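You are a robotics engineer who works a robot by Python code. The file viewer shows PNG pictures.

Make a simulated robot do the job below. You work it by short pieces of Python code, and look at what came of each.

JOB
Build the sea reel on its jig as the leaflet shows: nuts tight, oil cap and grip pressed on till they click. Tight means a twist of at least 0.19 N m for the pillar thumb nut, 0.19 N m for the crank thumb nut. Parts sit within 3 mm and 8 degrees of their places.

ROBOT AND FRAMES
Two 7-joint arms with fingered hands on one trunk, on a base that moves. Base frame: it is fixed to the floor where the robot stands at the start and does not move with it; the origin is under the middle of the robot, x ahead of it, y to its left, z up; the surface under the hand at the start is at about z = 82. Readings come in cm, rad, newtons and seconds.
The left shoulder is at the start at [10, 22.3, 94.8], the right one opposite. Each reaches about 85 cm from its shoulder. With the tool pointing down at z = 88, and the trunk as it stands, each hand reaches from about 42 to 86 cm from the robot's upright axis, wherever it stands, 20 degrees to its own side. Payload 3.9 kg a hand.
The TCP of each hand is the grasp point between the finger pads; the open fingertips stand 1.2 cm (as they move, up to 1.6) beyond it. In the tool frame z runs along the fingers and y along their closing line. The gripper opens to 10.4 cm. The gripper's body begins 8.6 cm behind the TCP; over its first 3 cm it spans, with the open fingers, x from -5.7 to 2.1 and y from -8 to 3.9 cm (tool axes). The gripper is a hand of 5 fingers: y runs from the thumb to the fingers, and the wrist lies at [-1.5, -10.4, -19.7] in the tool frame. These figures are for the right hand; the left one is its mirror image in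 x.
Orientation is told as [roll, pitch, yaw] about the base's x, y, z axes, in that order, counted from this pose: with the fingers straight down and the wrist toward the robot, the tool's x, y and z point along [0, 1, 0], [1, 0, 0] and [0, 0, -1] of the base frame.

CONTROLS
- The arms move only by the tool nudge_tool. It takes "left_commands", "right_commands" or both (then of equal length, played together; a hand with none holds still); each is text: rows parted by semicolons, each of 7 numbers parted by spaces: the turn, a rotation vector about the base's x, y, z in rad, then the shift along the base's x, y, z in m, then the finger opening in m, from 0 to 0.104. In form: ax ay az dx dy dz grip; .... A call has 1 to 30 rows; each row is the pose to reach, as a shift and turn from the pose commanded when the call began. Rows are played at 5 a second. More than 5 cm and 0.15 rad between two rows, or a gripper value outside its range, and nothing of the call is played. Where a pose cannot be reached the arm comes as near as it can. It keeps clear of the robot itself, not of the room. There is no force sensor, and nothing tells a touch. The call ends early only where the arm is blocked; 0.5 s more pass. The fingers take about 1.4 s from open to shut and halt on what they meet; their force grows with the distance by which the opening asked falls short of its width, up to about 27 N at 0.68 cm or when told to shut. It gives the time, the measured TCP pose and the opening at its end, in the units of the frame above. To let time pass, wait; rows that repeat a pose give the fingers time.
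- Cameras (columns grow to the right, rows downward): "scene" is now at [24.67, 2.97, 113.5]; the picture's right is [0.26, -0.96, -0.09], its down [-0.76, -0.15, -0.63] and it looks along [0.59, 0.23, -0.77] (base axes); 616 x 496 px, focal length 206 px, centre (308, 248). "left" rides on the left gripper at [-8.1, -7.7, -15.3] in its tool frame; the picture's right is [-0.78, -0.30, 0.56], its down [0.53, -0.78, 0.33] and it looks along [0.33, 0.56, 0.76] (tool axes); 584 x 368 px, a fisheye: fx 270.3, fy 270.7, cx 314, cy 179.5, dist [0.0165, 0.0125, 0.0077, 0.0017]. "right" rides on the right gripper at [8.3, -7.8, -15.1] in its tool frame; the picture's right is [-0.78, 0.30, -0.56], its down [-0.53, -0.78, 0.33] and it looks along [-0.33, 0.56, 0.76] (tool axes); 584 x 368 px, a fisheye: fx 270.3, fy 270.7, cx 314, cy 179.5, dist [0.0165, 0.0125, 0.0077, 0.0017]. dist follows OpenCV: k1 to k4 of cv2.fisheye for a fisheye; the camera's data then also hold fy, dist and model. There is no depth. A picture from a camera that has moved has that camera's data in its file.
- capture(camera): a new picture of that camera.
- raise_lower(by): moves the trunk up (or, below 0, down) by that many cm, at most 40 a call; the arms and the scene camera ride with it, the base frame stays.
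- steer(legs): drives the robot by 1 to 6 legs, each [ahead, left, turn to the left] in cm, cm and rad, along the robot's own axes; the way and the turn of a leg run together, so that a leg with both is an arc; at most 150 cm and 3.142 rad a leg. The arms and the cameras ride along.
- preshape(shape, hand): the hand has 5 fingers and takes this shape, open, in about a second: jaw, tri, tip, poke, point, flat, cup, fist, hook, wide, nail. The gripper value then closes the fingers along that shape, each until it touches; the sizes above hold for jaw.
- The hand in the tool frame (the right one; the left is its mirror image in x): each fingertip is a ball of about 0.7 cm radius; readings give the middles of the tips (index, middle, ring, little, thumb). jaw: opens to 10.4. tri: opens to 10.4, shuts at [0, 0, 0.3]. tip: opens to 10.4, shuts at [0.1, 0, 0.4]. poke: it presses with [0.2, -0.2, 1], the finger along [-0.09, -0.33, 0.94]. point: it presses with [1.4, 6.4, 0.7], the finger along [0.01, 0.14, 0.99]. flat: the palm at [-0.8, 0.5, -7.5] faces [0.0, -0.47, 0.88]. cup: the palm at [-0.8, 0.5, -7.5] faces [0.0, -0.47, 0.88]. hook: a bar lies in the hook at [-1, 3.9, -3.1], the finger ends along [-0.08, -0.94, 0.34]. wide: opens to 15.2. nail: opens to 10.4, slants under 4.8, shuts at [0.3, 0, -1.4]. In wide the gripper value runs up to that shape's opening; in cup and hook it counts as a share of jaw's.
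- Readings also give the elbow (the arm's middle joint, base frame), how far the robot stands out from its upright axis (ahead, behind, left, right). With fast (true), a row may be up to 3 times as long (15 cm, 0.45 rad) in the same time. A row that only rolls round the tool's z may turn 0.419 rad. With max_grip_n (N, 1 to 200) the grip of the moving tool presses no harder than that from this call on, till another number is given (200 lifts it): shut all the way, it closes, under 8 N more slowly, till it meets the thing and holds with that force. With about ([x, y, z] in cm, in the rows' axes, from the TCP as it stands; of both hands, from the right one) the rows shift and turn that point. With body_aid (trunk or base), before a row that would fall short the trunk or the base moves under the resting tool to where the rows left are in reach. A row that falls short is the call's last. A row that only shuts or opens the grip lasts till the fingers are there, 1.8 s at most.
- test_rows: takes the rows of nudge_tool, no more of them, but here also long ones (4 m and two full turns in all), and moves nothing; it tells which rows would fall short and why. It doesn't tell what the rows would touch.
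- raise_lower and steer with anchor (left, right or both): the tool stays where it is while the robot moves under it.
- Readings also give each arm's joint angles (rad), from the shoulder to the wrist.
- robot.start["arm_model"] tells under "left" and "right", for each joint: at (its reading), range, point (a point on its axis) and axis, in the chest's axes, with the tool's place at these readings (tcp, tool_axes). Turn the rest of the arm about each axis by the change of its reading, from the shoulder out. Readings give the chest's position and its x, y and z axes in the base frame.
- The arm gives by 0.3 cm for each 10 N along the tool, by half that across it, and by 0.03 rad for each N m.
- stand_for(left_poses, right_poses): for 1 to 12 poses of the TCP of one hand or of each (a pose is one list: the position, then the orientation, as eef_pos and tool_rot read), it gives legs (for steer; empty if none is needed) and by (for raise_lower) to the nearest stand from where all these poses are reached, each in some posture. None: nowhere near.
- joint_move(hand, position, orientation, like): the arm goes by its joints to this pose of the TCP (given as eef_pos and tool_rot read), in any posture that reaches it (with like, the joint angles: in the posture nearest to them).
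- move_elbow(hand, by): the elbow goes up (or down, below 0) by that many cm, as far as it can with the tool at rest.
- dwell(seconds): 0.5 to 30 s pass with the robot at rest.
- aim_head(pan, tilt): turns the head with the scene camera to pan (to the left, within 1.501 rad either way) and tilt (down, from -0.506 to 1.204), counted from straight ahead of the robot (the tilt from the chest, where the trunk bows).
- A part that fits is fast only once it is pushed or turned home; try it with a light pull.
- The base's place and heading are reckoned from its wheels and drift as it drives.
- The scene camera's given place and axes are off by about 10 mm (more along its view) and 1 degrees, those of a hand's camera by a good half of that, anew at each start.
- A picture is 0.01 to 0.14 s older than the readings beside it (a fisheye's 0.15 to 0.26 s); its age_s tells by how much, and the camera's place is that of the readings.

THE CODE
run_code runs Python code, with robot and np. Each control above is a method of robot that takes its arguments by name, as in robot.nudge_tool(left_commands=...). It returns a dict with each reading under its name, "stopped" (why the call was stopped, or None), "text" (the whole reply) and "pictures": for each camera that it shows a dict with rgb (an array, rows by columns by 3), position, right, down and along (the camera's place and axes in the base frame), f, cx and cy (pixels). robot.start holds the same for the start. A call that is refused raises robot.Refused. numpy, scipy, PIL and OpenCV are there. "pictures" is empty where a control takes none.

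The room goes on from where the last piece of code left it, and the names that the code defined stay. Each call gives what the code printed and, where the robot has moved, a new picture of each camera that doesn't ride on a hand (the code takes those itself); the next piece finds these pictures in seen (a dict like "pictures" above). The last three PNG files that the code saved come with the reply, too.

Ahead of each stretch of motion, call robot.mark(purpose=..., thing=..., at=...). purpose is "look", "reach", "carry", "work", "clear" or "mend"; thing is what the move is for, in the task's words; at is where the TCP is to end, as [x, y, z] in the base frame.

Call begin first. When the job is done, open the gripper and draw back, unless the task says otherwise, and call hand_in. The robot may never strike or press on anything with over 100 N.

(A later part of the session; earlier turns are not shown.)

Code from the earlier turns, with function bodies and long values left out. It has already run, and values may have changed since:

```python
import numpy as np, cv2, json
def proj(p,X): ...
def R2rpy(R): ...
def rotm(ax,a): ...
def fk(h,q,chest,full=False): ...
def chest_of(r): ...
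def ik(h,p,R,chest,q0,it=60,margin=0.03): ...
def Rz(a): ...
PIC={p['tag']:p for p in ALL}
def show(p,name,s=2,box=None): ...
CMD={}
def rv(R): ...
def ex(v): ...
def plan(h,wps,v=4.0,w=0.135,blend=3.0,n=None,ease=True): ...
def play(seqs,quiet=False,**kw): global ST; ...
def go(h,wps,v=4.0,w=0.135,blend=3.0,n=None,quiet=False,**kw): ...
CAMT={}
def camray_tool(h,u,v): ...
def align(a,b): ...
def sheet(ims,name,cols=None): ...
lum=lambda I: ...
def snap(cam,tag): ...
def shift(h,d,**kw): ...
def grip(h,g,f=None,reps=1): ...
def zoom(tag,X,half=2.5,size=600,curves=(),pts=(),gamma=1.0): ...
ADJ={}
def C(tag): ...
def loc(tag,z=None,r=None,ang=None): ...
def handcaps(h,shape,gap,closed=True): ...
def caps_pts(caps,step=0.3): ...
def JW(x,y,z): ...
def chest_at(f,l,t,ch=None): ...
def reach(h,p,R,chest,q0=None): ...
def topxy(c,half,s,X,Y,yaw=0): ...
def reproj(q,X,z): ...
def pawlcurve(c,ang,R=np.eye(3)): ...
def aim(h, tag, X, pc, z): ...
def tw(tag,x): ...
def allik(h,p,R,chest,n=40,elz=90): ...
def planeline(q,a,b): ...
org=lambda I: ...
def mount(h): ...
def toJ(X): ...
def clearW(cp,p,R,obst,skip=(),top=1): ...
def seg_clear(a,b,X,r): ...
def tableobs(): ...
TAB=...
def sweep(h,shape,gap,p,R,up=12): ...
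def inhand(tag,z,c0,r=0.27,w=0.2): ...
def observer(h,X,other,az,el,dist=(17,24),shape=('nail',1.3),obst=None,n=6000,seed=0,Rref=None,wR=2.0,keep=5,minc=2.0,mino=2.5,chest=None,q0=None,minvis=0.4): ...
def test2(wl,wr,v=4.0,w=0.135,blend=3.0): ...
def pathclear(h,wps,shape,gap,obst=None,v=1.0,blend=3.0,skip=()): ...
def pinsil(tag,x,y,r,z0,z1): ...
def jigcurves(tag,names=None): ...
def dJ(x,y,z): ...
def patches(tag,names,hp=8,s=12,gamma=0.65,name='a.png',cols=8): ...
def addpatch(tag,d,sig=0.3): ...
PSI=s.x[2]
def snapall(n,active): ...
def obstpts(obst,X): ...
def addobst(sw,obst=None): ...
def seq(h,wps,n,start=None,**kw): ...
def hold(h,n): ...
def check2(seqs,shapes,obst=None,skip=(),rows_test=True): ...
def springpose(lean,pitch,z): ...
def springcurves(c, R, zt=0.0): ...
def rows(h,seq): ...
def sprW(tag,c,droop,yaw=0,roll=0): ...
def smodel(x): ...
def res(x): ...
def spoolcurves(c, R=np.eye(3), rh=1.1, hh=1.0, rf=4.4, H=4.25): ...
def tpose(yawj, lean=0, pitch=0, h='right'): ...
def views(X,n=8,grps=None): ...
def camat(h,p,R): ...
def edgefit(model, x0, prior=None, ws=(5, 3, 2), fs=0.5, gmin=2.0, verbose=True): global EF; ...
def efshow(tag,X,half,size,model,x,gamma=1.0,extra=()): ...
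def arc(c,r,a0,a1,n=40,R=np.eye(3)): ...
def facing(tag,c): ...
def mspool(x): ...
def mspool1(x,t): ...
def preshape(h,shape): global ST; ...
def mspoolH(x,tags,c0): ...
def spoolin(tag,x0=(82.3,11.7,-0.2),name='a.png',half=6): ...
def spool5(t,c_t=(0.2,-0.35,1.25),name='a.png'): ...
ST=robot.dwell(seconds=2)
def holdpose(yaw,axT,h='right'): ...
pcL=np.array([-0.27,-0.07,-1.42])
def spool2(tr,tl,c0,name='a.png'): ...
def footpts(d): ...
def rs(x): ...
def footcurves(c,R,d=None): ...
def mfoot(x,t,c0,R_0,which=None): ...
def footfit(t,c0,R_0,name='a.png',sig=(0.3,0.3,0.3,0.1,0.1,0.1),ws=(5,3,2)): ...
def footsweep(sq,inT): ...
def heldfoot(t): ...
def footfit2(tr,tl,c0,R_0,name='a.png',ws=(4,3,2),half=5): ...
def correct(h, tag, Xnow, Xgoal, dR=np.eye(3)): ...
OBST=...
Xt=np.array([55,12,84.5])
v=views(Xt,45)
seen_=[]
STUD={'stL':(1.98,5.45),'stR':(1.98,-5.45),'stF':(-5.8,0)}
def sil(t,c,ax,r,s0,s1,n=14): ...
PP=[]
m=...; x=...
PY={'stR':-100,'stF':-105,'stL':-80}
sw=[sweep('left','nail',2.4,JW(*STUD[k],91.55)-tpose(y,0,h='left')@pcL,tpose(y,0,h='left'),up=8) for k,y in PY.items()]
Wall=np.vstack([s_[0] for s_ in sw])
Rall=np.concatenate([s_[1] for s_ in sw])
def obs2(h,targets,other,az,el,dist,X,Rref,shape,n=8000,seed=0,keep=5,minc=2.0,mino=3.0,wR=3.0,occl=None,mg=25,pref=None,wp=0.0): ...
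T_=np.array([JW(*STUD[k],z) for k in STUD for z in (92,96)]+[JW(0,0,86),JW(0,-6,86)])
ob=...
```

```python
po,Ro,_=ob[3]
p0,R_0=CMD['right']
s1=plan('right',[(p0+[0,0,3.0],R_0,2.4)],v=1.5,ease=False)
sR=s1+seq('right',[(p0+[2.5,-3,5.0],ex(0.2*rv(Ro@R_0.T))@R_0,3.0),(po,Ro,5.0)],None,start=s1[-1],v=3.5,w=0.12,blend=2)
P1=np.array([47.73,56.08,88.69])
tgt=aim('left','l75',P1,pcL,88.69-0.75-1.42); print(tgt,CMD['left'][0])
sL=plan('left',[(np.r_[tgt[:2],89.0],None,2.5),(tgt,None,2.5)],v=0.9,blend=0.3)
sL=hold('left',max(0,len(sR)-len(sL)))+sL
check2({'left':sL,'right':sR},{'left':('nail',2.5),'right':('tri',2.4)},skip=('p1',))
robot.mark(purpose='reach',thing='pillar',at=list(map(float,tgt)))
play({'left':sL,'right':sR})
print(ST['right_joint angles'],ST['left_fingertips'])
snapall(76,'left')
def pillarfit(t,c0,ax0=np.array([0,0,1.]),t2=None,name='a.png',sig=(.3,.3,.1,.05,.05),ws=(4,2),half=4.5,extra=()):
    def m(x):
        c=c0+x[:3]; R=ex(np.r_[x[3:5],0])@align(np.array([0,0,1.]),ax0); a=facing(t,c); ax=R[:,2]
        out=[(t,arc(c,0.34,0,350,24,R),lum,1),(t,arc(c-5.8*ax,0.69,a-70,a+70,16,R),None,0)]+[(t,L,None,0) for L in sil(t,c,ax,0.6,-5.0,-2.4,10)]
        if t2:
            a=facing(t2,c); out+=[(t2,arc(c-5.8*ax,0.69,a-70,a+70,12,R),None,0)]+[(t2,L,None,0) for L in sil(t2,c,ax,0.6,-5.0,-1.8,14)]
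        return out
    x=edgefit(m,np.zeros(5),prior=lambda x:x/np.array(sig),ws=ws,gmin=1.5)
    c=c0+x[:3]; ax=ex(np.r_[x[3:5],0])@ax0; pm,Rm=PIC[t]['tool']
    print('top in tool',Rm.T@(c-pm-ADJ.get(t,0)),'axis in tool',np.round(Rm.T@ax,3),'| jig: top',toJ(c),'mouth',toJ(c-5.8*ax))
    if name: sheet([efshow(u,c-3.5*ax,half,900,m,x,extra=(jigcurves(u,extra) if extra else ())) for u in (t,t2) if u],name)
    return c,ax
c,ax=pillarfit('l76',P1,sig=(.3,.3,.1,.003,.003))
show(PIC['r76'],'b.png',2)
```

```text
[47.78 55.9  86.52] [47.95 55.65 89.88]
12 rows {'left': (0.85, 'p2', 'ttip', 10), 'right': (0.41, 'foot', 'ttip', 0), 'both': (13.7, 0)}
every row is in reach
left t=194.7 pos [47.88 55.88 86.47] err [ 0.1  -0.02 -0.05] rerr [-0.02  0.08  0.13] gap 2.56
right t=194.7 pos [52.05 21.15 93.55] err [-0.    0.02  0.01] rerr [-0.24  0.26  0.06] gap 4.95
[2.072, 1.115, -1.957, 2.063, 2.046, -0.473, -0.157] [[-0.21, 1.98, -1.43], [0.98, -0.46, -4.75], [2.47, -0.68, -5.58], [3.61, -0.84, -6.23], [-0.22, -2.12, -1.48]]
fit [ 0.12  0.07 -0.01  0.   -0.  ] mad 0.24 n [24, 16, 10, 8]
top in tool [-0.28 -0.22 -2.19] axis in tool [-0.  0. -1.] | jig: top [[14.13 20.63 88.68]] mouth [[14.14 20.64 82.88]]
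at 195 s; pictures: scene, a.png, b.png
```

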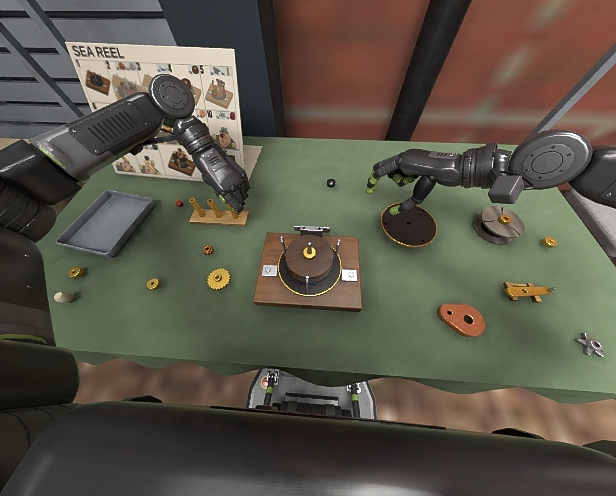

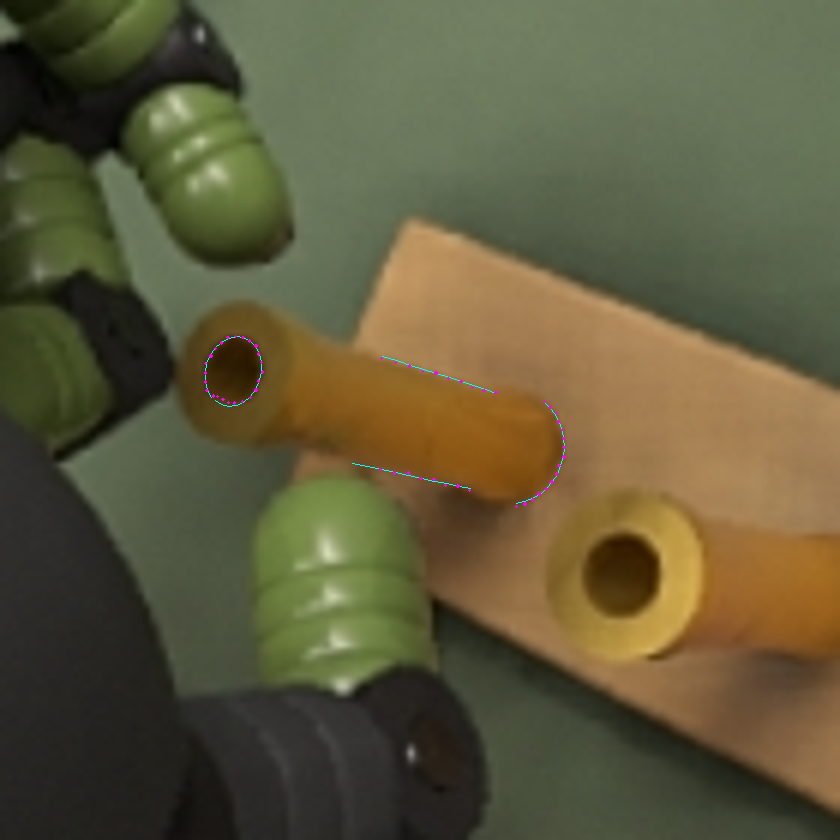

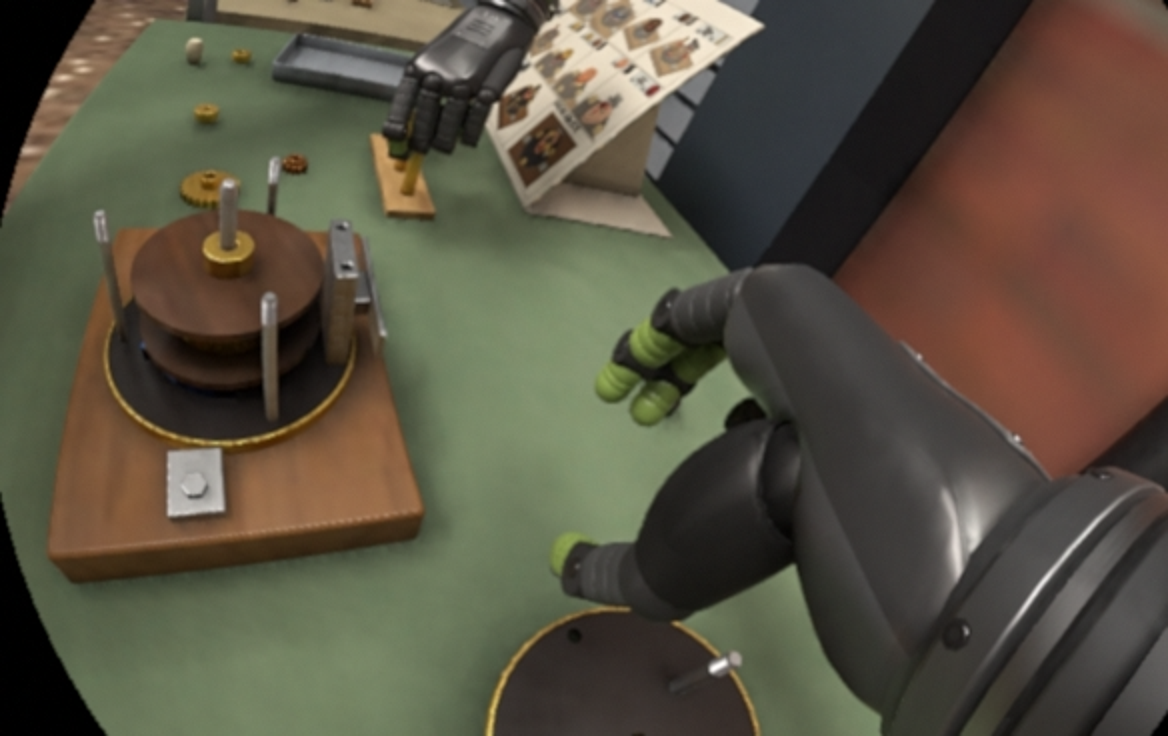

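```python
grip('left',0,6,reps=2)
robot.mark(purpose='carry',thing='pillar',at=list(map(float,JW(1.98,-5.45,90.2))))
shift('left',[0,0,5.0],v=0.9)
print(ST['left_fingertips'])
snap('right','r77'); snap('left','l77')
c,ax=pillarfit('l77',tw('l77',[-0.28,-0.15,-2.19]),ws=(7,4,2))
zoom('r77',np.array([47.7,56,88]),7,700).save('b.png')
```

```text
left t=196.5 pos [47.88 55.84 86.46] err [ 0.1  -0.06 -0.06] rerr [-0.02  0.08  0.13] gap 0.84
tips [-0.4, 0.94, -1.31] [-0.25, -1.3, -1.59]
left t=198.4 pos [47.84 55.65 91.52] err [ 0.06 -0.25  0.  ] rerr [-0.08 -0.02  0.13] gap 0.8
[[-0.4, 0.94, -1.31], [0.76, -0.22, -5.79], [2.48, -0.44, -6.55], [3.77, -0.58, -7.04], [-0.17, -1.32, -1.6]]
fit [-0.03 -0.09 -0.07  0.03 -0.03] mad 0.15 n [24, 16, 10, 7]
top in tool [-0.26 -0.06 -2.12] axis in tool [-0.01  0.04 -1.  ] | jig: top [[13.94 20.44 93.69]] mouth [[14.14 20.59 87.89]]
at 198 s; pictures: scene, a.png, b.png
```

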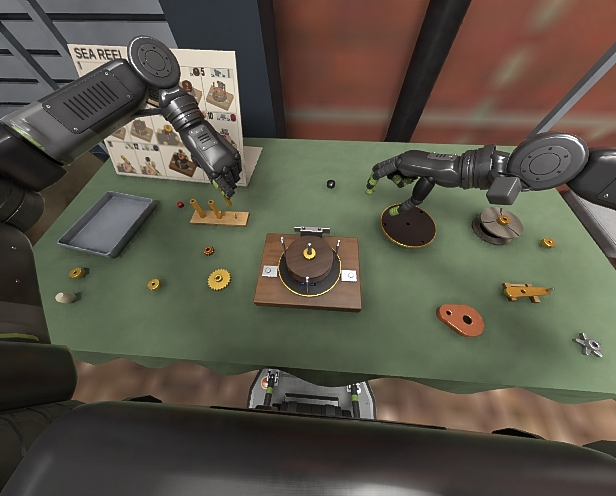

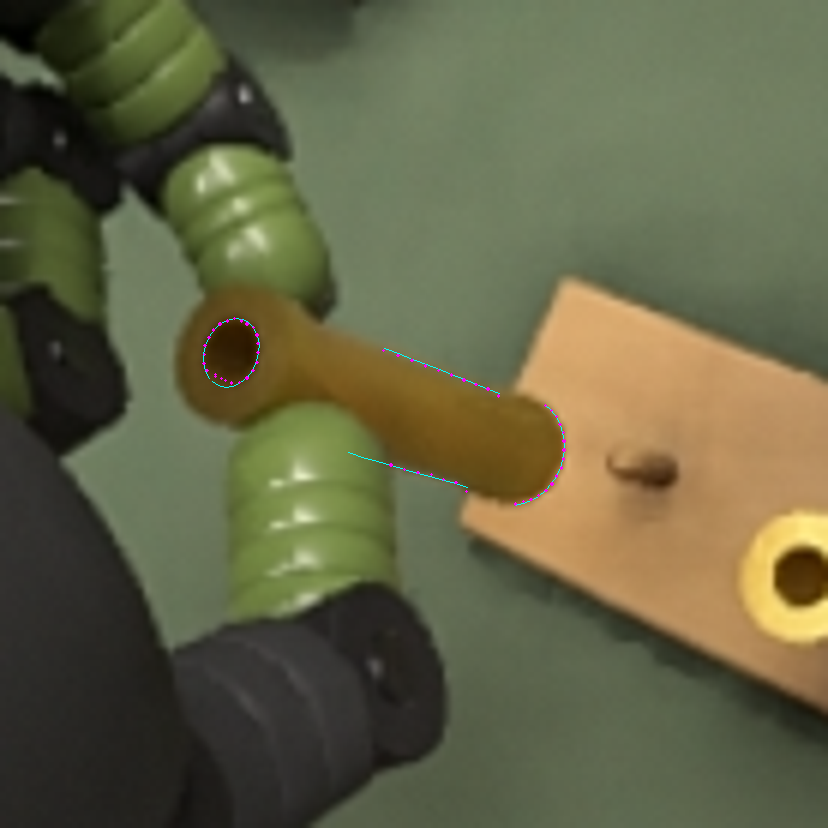

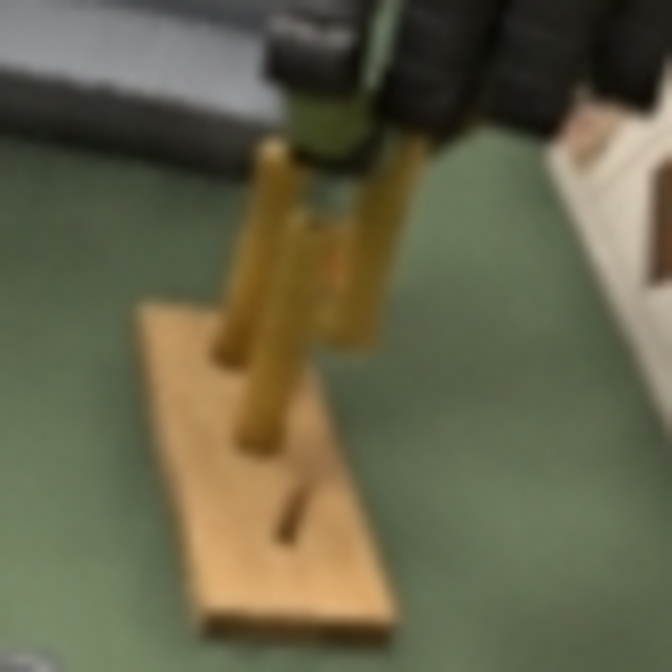

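```python
def inT_of(tag,c,ax):
    pm,Rm=PIC[tag]['tool']; return Rm.T@(c-pm-ADJ.get(tag,0)),Rm.T@ax
def pillar_to(k,inT,zb=93.9):
    Rj=holdpose(PY[k],inT[1],'left'); pj=JW(*STUD[k],zb+5.8)-Rj@inT[0]; p0,R_0=CMD['left']
    d=(p0-pj); d[2]=0; d/=np.linalg.norm(d); zc=pj[2]+(1.8 if k=='stR' else 0.8)
    sL=plan('left',[(np.r_[(p0-d*4)[:2],zc-2.5],ex(0.2*rv(Rj@R_0.T))@R_0),(np.r_[(p0-d*10)[:2],zc],ex(0.5*rv(Rj@R_0.T))@R_0),(np.r_[(pj+d*2.0)[:2],zc],Rj),(pj,Rj)],v=3.2,w=0.1,blend=2)
    P=np.array([inT[0]-s_*inT[1] for s_ in np.linspace(0,5.8,8)]); cp=(P,np.full(8,0.69),['part']*8); prev=CMD['left']; out=[]
    for p,R,g in sL:
        out.append(min(clearW(cp,prev[0]+a*(p-prev[0]),R,OBST+tableobs(),skip=(k,))[0] for a in(.33,.67,1))); prev=(p,R)
    print(min(out)); check2({'left':sL},{'left':('nail',1.0),'right':('tri',5)})
    return sL
TAB.pop('p1',None)
inT=inT_of('l77',c,ax)
sL=pillar_to('stR',inT)
play({'left':sL})
print(ST['left_fingertips'],ST['left_joint angles'])
snapall(78,'left'); loc('l78'); loc('r78')
def held(t,inT): return tw(t,inT[0]),PIC[t]['tool'][1]@inT[1]
c,ax=pillarfit('l78',*held('l78',inT),t2='r78',extra=('stR',),sig=(.3,.3,.15,.05,.05))
```

```text
(2.67, 'p2', 'part')
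12 rows {'left': (4.35, 'p2', 'ttip', 0), 'right': (99,), 'both': (8.4, 11)}
every row is in reach
left t=201.8 pos [40.41 28.08 97.68] err [ 0.06 -0.21  0.1 ] rerr [-0.16 -0.03 -0.43] gap 0.79
[[-0.4, 0.94, -1.31], [0.76, -0.22, -5.79], [2.48, -0.44, -6.55], [3.77, -0.58, -7.04], [-0.33, -1.38, -1.46]] [1.962, 0.536, -1.538, 1.962, 2.073, -0.983, -0.375]
l78 adj [-0.06 -0.    0.  ] r 6.61 rms 0.022 n 144
r78 adj [ 0.01 -0.05  0.  ] r 6.56 rms 0.021 n 119
fit [-0.01  0.05  0.01 -0.01  0.01] mad 0.27 n [24, 14, 10, 7, 12, 14, 9]
top in tool [-0.27 -0.1  -2.13] axis in tool [ 0.    0.03 -1.  ] | jig: top [[ 2.   -5.58 99.81]] mouth [[ 1.94 -5.65 94.01]]
at 202 s; pictures: scene, a.png
```

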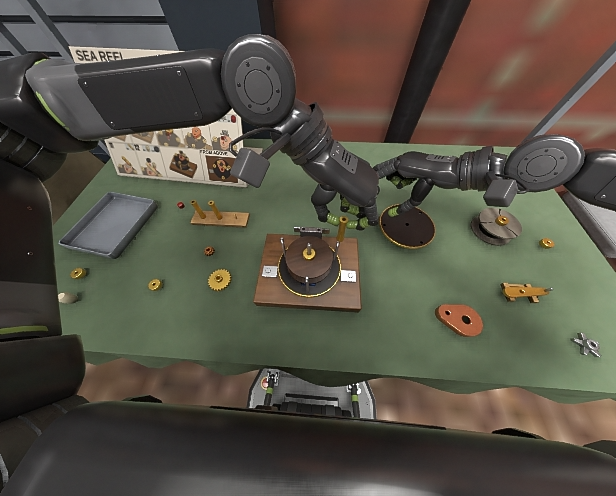

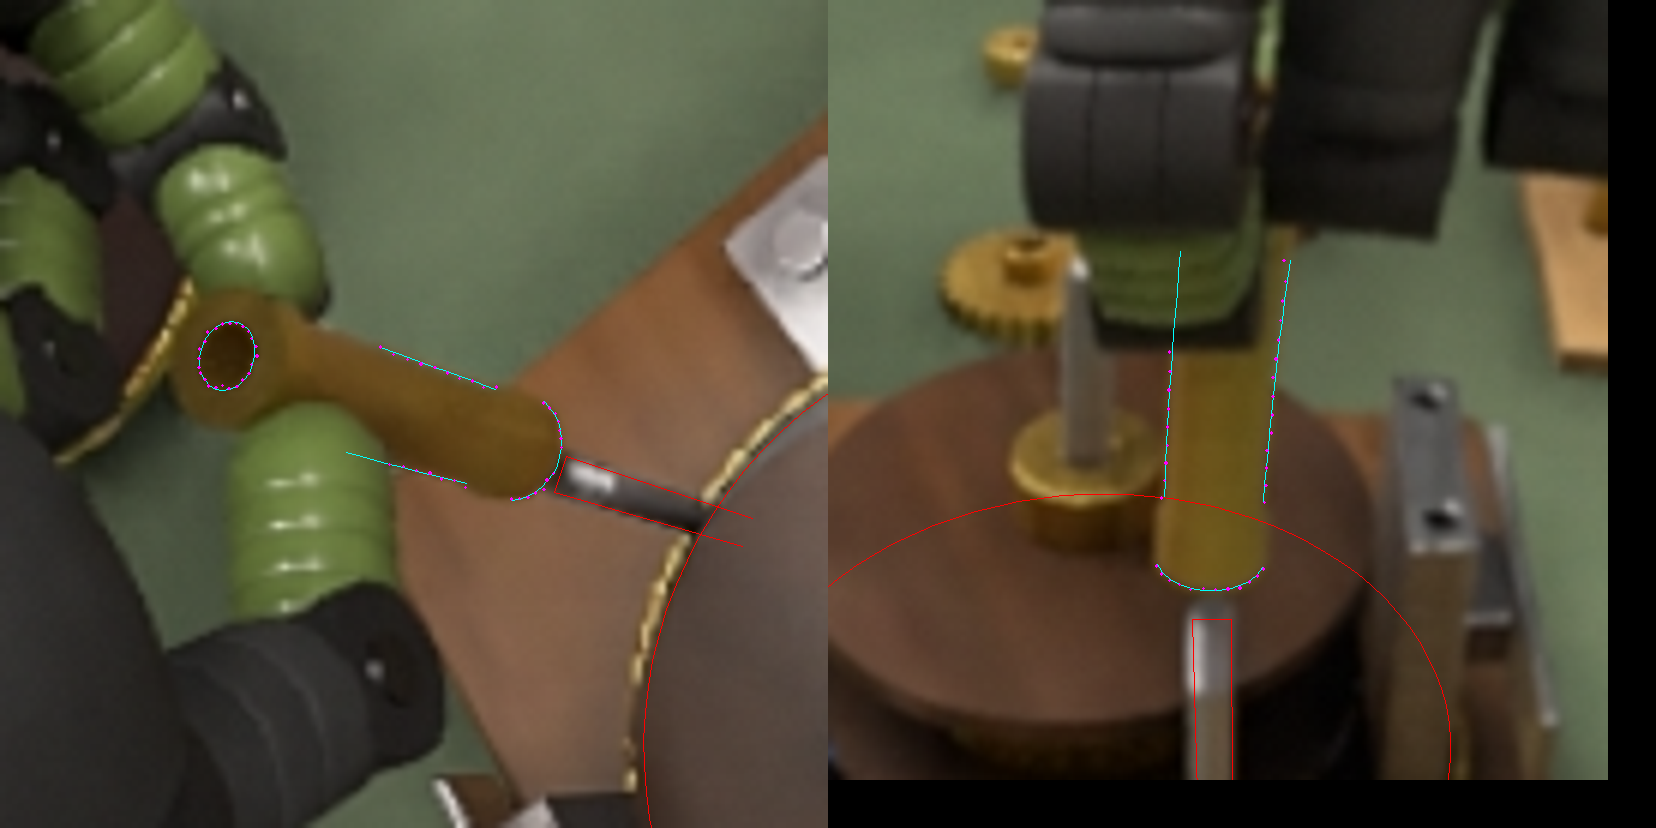

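```python
def studfit(k,tags,z0=91.6,z1=92.9,r=0.28):
    c0=JW(*STUD[k],0); up=np.array([0,0,1.])
    m=lambda x:[(t,L,None,0) for t in tags for L in sil(t,c0+np.r_[x[:2],0],up,x[2],z0,z1,12)]
    x=edgefit(m,[0,0,r],prior=lambda x:[x[0]/.15,x[1]/.15,(x[2]-r)/.02],ws=(2.5,2),gmin=1.5)
    print(k,toJ(c0+np.r_[x[:2],0])); return c0+np.r_[x[:2],0]
S_=studfit('stR',['l78','r78'])
inT=inT_of('l78',c,ax)
mo=c-5.8*ax; dR=ex(0.7*rv(align(ax,np.array([0,0,1.]))))
p1,R1=correct('left','l78',mo,np.r_[S_[:2],93.55],dR); print(p1-CMD['left'][0])
go('left',[(p1,R1),(p1-[0,0,1.3],R1)],v=0.35,blend=0.1)
snapall(79,'left'); loc('l79'); loc('r79')
c,ax=pillarfit('l79',*held('l79',inT),t2='r79',extra=('stR',),sig=(.3,.3,.15,.05,.05))
```

```text
fit [-0.02  0.06  0.28] mad 0.58 n [11, 12, 12, 11]
stR [[ 1.97 -5.39  0.  ]]
[-0.03  0.23 -0.46]
left t=203.4 pos [40.49 28.45 96.05] err [ 0.18 -0.07  0.23] rerr [-0.23 -0.05 -0.24] gap 0.85
l79 adj [-0.05  0.03  0.  ] r 6.55 rms 0.023 n 139
r79 adj [-0.01 -0.03  0.  ] r 6.55 rms 0.017 n 124
fit [-0.18  0.11  0.47 -0.02 -0.01] mad 0.33 n [9, 15, 10, 5, 5, 8, 9]
top in tool [-0.46 -0.19 -2.6 ] axis in tool [-0.01  0.01 -1.  ] | jig: top [[ 1.93 -5.13 98.65]] mouth [[ 1.95 -5.28 92.86]]
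at 203 s; pictures: scene, a.png
```

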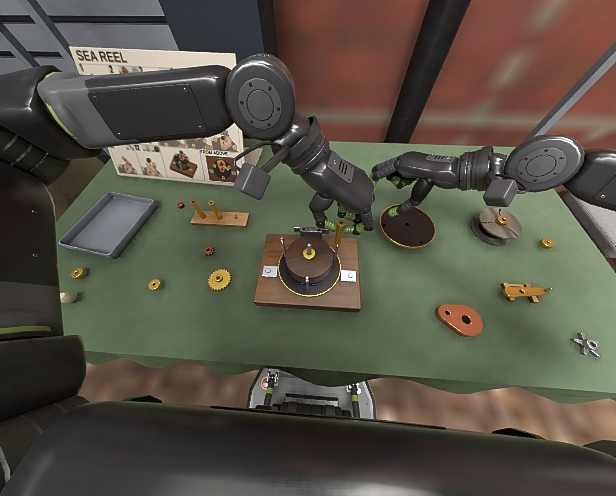

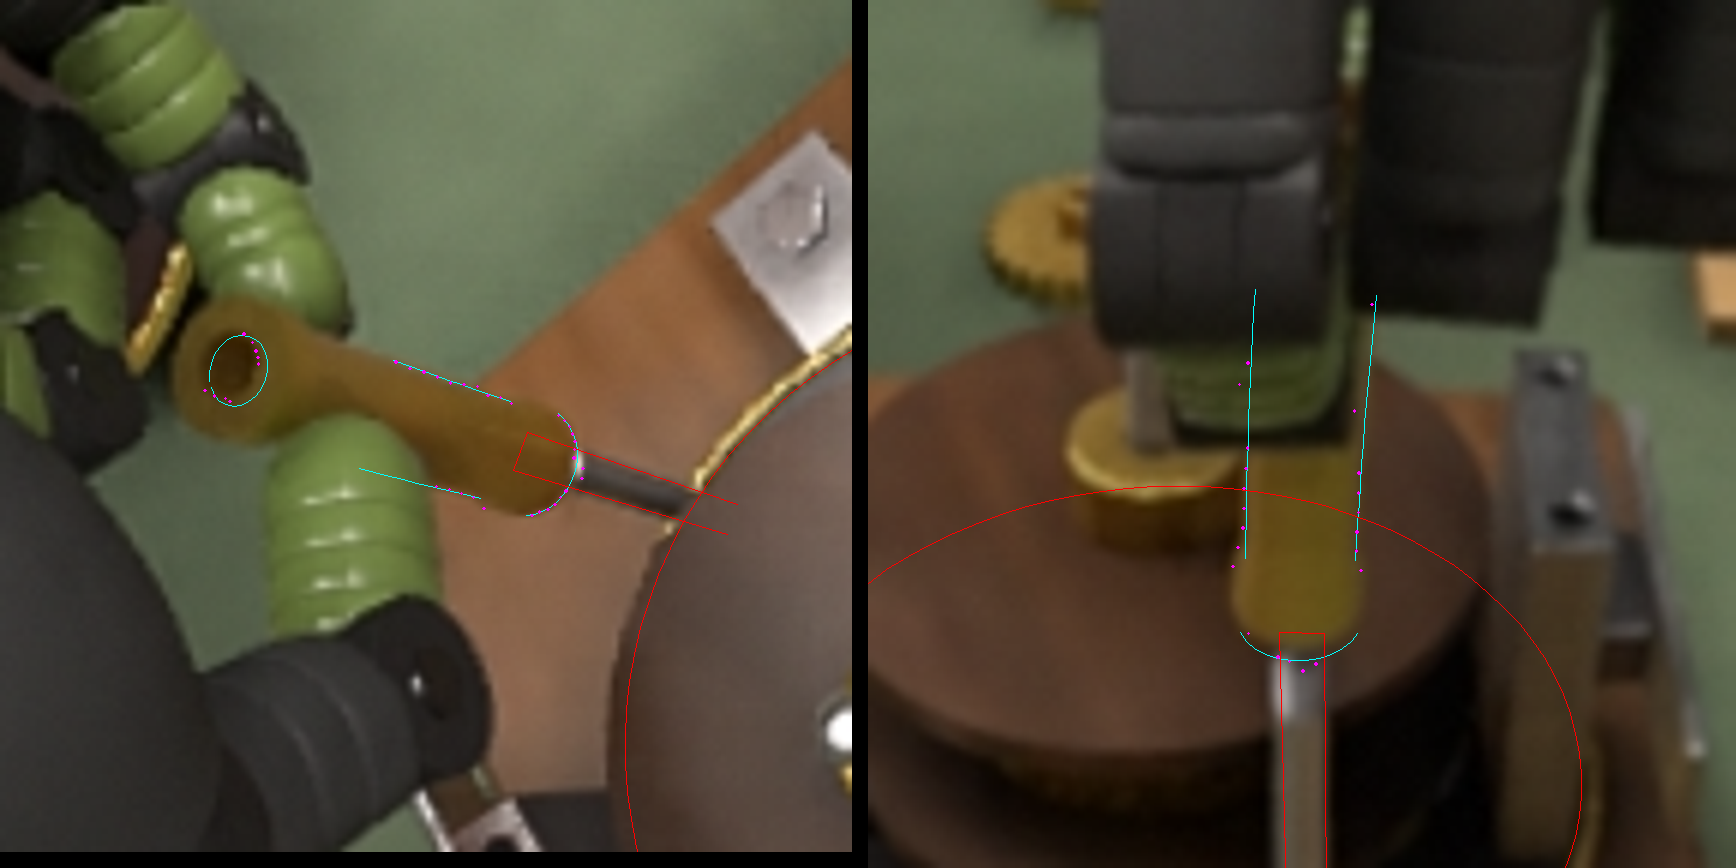

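```python
c0,ax0=held('l79',inT)
c,ax=pillarfit('l79',c0+[0,0,0.8],ax0,t2='r79',extra=('stR',),sig=(.3,.3,.3,.05,.05),ws=(4,3,2))
S_=studfit('stR',['l79','r79'],z0=90.0,z1=91.4)
S_=studfit('stR',['l78','r78'],z0=90.0,z1=91.4)
X=JW(1.98,-5.45,93)
sheet([zoom(t,X,1.8,600,gamma=.8) for t in('r77','r78','r79','l78','l79','s79')],'b.png',3)
```

```text
fit [ 0.23 -0.3  -0.18  0.07  0.08] mad 0.49 n [12, 16, 10, 9, 12, 11, 9]
top in tool [-0.04  0.21 -2.74] axis in tool [ 0.08  0.09 -0.99] | jig: top [[ 2.27 -5.6  98.81]] mouth [[ 1.87 -5.19 93.04]]
fit [ 0.01 -0.    0.29] mad 0.39 n [11, 9, 12, 12]
stR [[ 1.99 -5.45  0.  ]]
fit [ 0.01 -0.    0.29] mad 0.40 n [12, 12, 12, 12]
stR [[ 1.99 -5.45  0.  ]]
at 203 s; pictures: a.png, b.png
```

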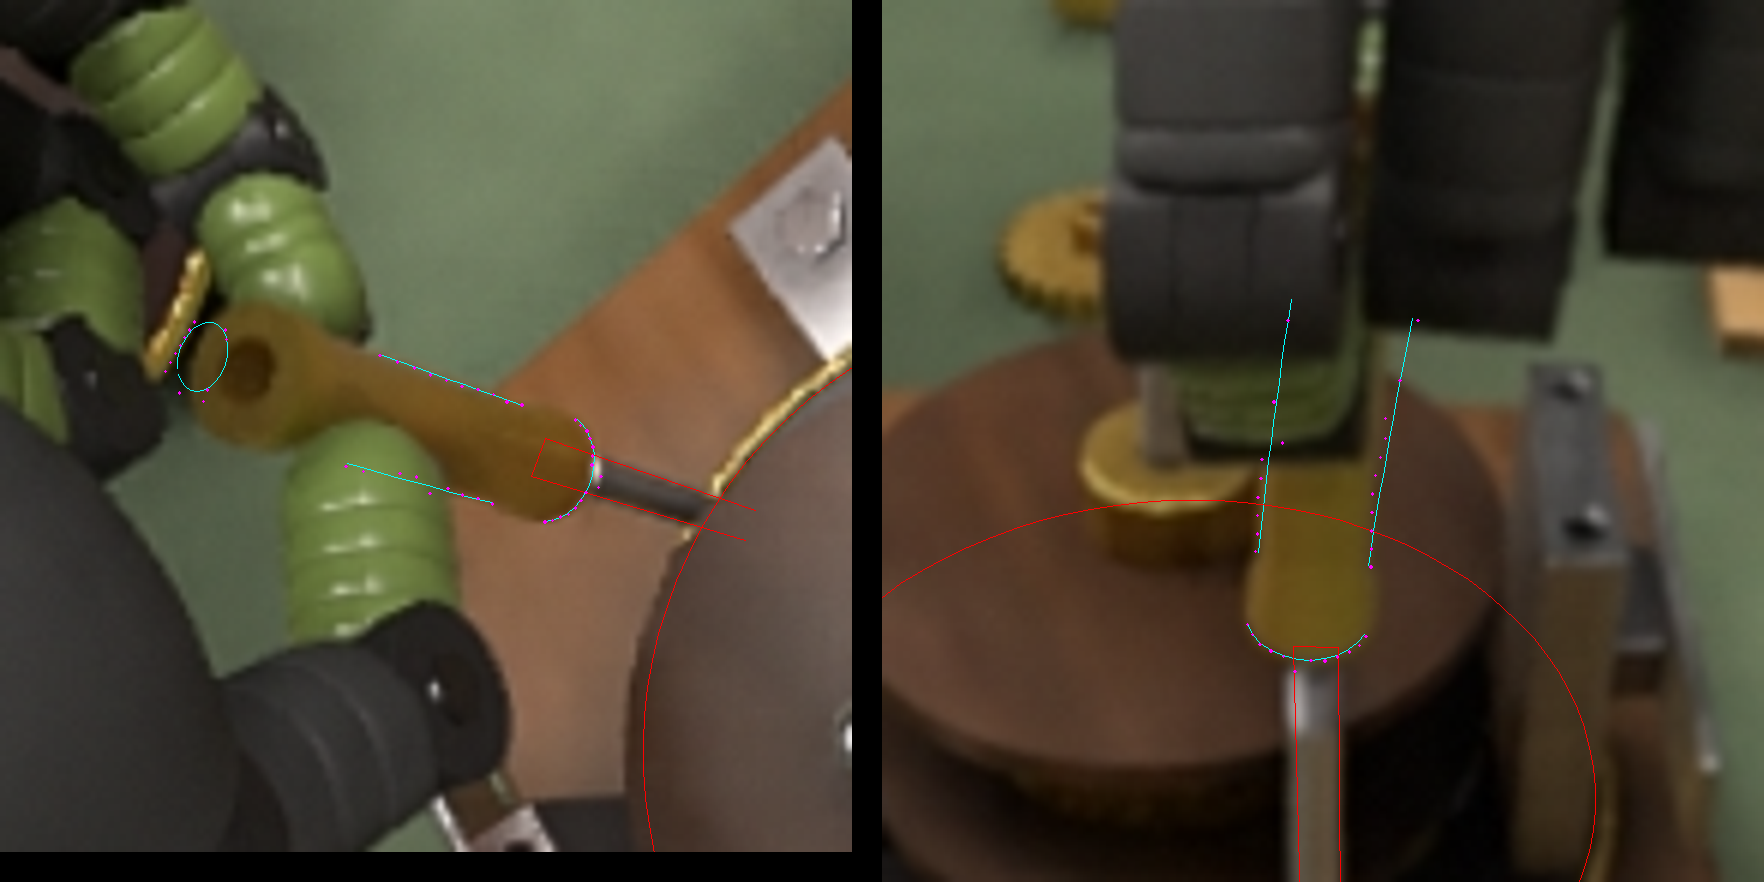

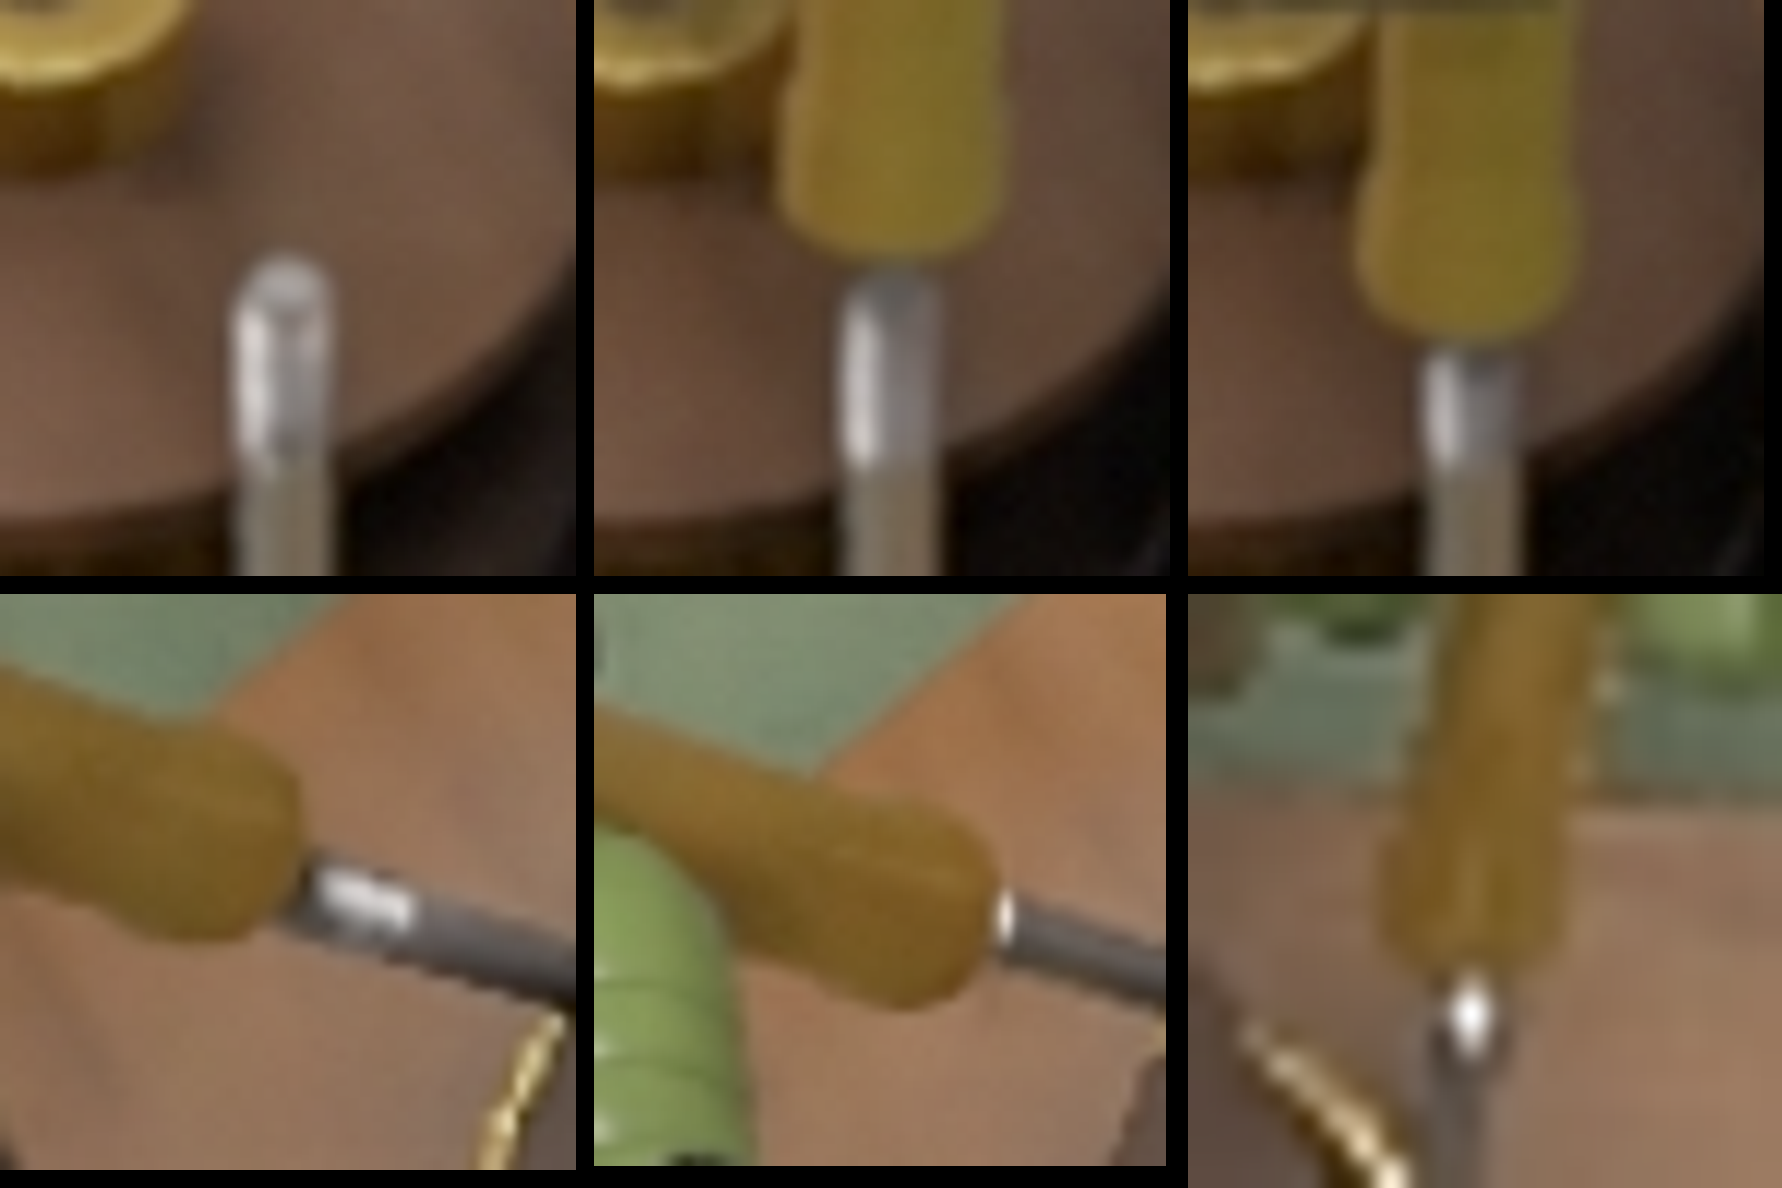

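```python
def lateral(t,c,ax,r,s0,s1,w=(3,2),n=10,feat=None):
    # sideways place (across the line of sight) of an upright cylinder's piece in one picture
    v=np.cross([0,0,1.],C(t)['position']-c); v/=np.linalg.norm(v)
    m=lambda x:[(t,L,feat,0) for L in sil(t,c+x[0]*v,ax,x[1],s0,s1,n)]
    x=edgefit(m,[0,r],prior=lambda x:[x[0]/0.5,(x[1]-r)/0.05],ws=w,gmin=1.2,verbose=False)
    return v,c+x[0]*v,x[1],sum(len(e) for _,e in EF)
def offset2(tags,mo,ax,k,wts=(1,1,0.4),rr=0.69,ss=(0.1,0.5),zs=(90.2,91.5)):
    A=[];b=[]
    for t,w in zip(tags,wts):
        v,cp_,r1,n1=lateral(t,mo,ax,rr,*ss); v2,cs,r2,n2=lateral(t,JW(*STUD[k],0),np.array([0,0,1.]),0.29,*zs)
        d=v@(cp_-cs); vj=Rz(-PSI)@v; print(t,'dir',vj[:2],'off %.3f r %.2f %.2f n %d %d'%(d,r1,r2,n1,n2)); A.append(w*vj[:2]); b.append(w*d)
    d=np.linalg.lstsq(np.array(A),np.array(b),rcond=None)[0]; print('offset in jig',np.round(d,3)); return d
offset2(['l78','r78','s78'],JW(1.94,-5.65,94.01),np.array([0,0,1.]),'stR')
offset2(['l79','r79','s79'],JW(1.95,-5.28,93.1),np.array([0,0,1.]),'stR')
robot.mark(purpose='mend',thing='pillar',at=list(map(float,JW(1.98,-5.45,90.2))))
p0=CMD['left'][0]
play({'left':[(p0+[0,0,0.45],CMD['left'][1],0),(p0+Rz(PSI)@np.array([0.03,-0.16,0.55]),CMD['left'][1],0)]})
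snapall(80,'left'); loc('l80'); loc('r80')
offset2(['l80','r80','s80'],JW(1.98,-5.45,93.4),np.array([0,0,1.]),'stR')
sheet([zoom(t,X,1.8,600,gamma=.8) for t in('r80','l80','s80')],'b.png',3)
```

```text
l78 dir [-0.81 -0.59] off 0.151 r 0.70 0.26 n 20 18
r78 dir [ 1.   -0.02] off -0.035 r 0.70 0.31 n 20 20
s78 dir [-0.19 -0.98] off 0.114 r 0.70 0.22 n 20 13
offset in jig [-0.05 -0.16]
l79 dir [-0.8 -0.6] off -0.090 r 0.68 0.26 n 20 15
r79 dir [ 1.   -0.02] off -0.065 r 0.71 0.31 n 20 20
s79 dir [-0.17 -0.99] off -0.198 r 0.67 0.24 n 20 16
offset in jig [-0.06  0.22]
left t=204.2 pos [40.41 28.36 96.39] err [ 0.04 -0.01  0.02] rerr [-0.06  0.01 -0.24] gap 0.8
l80 adj [ 0.01 -0.01  0.  ] r 6.63 rms 0.022 n 140
r80 adj [ 0.04 -0.05  0.  ] r 6.56 rms 0.020 n 119
l80 dir [-0.8 -0.6] off -0.128 r 0.64 0.27 n 20 18
r80 dir [ 1.   -0.02] off 0.012 r 0.70 0.31 n 20 20
s80 dir [-0.18 -0.98] off -0.201 r 0.63 0.21 n 20 16
offset in jig [0.01 0.2 ]
at 204 s; pictures: scene, b.png
```

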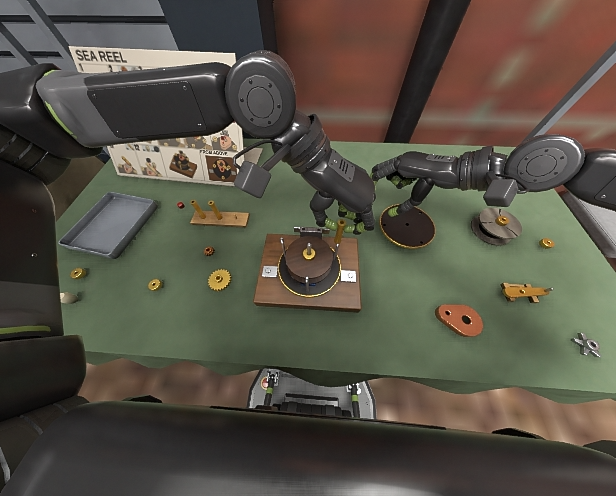

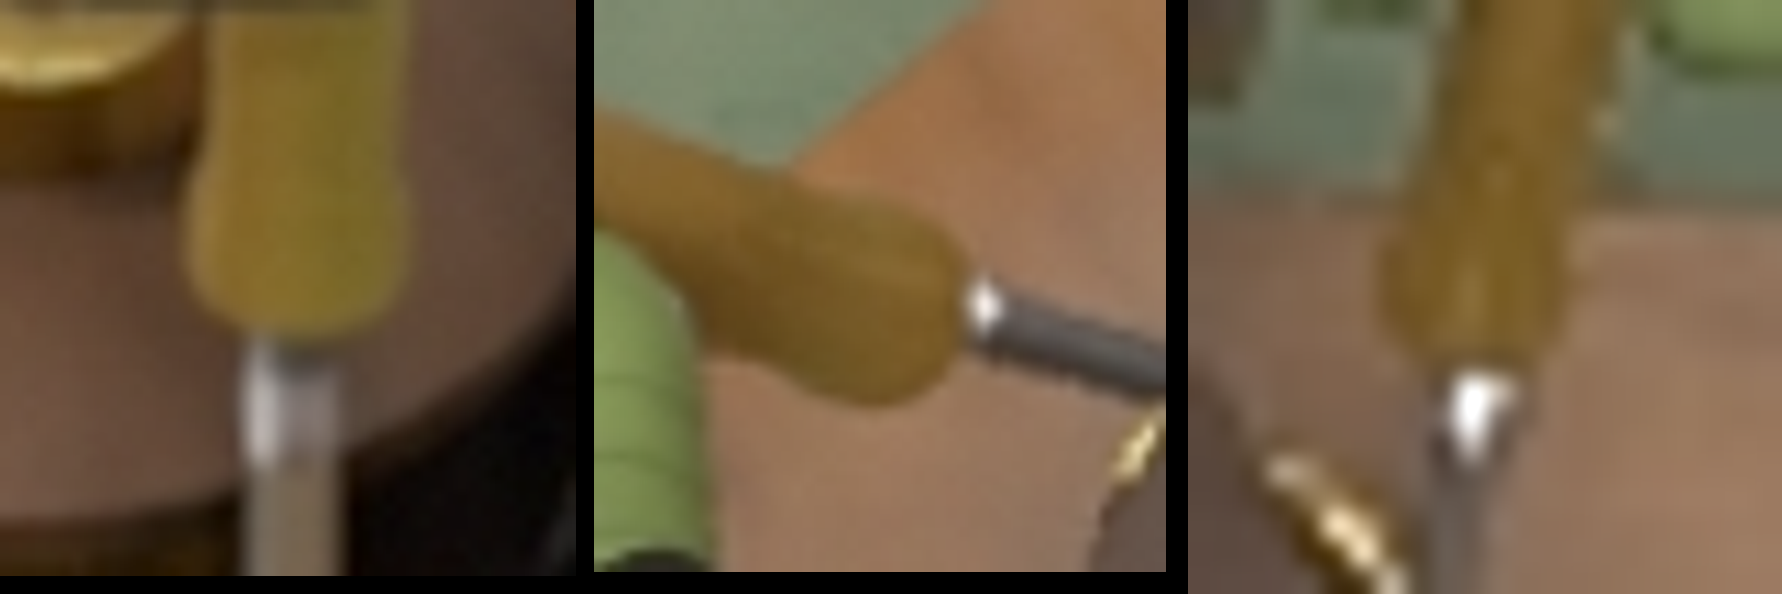

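```python
shift('left',Rz(PSI)@np.array([0,-0.1,0.3]))
snapall(81,'left'); loc('l81'); loc('r81')
d=offset2(['l81','r81','s81'],JW(1.98,-5.45,93.4),np.array([0,0,1.]),'stR')
sheet([zoom(t,X,1.8,600,gamma=.8) for t in('r81','l81','s81')],'b.png',3)
c0,ax0=held('l81',inT)
c,ax=pillarfit('l81',c0+[0,0,0.45],ax0,t2='r81',extra=('stR',),sig=(.3,.3,.3,.05,.05),ws=(3,2))
```

```text
left t=204.8 pos [40.54 28.28 96.72] err [0.16 0.01 0.05] rerr [-0.06  0.01 -0.36] gap 0.8
l81 adj [ 0.07 -0.07  0.  ] r 6.60 rms 0.018 n 141
r81 adj [ 0.02 -0.03  0.  ] r 6.55 rms 0.019 n 121
l81 dir [-0.8 -0.6] off -0.082 r 0.68 0.26 n 20 19
r81 dir [ 1.   -0.02] off 0.141 r 0.71 0.32 n 20 20
s81 dir [-0.18 -0.98] off -0.083 r 0.70 0.16 n 20 20
offset in jig [ 0.13 -0.01]
fit [-0.05 -0.02  0.03  0.02 -0.  ] mad 0.24 n [24, 15, 10, 7, 12, 9, 11]
top in tool [-0.32 -0.06 -2.62] axis in tool [ 0.    0.05 -1.  ] | jig: top [[ 2.13 -5.57 99.3 ]] mouth [[ 2.13 -5.49 93.5 ]]
at 205 s; pictures: scene, b.png, a.png
```

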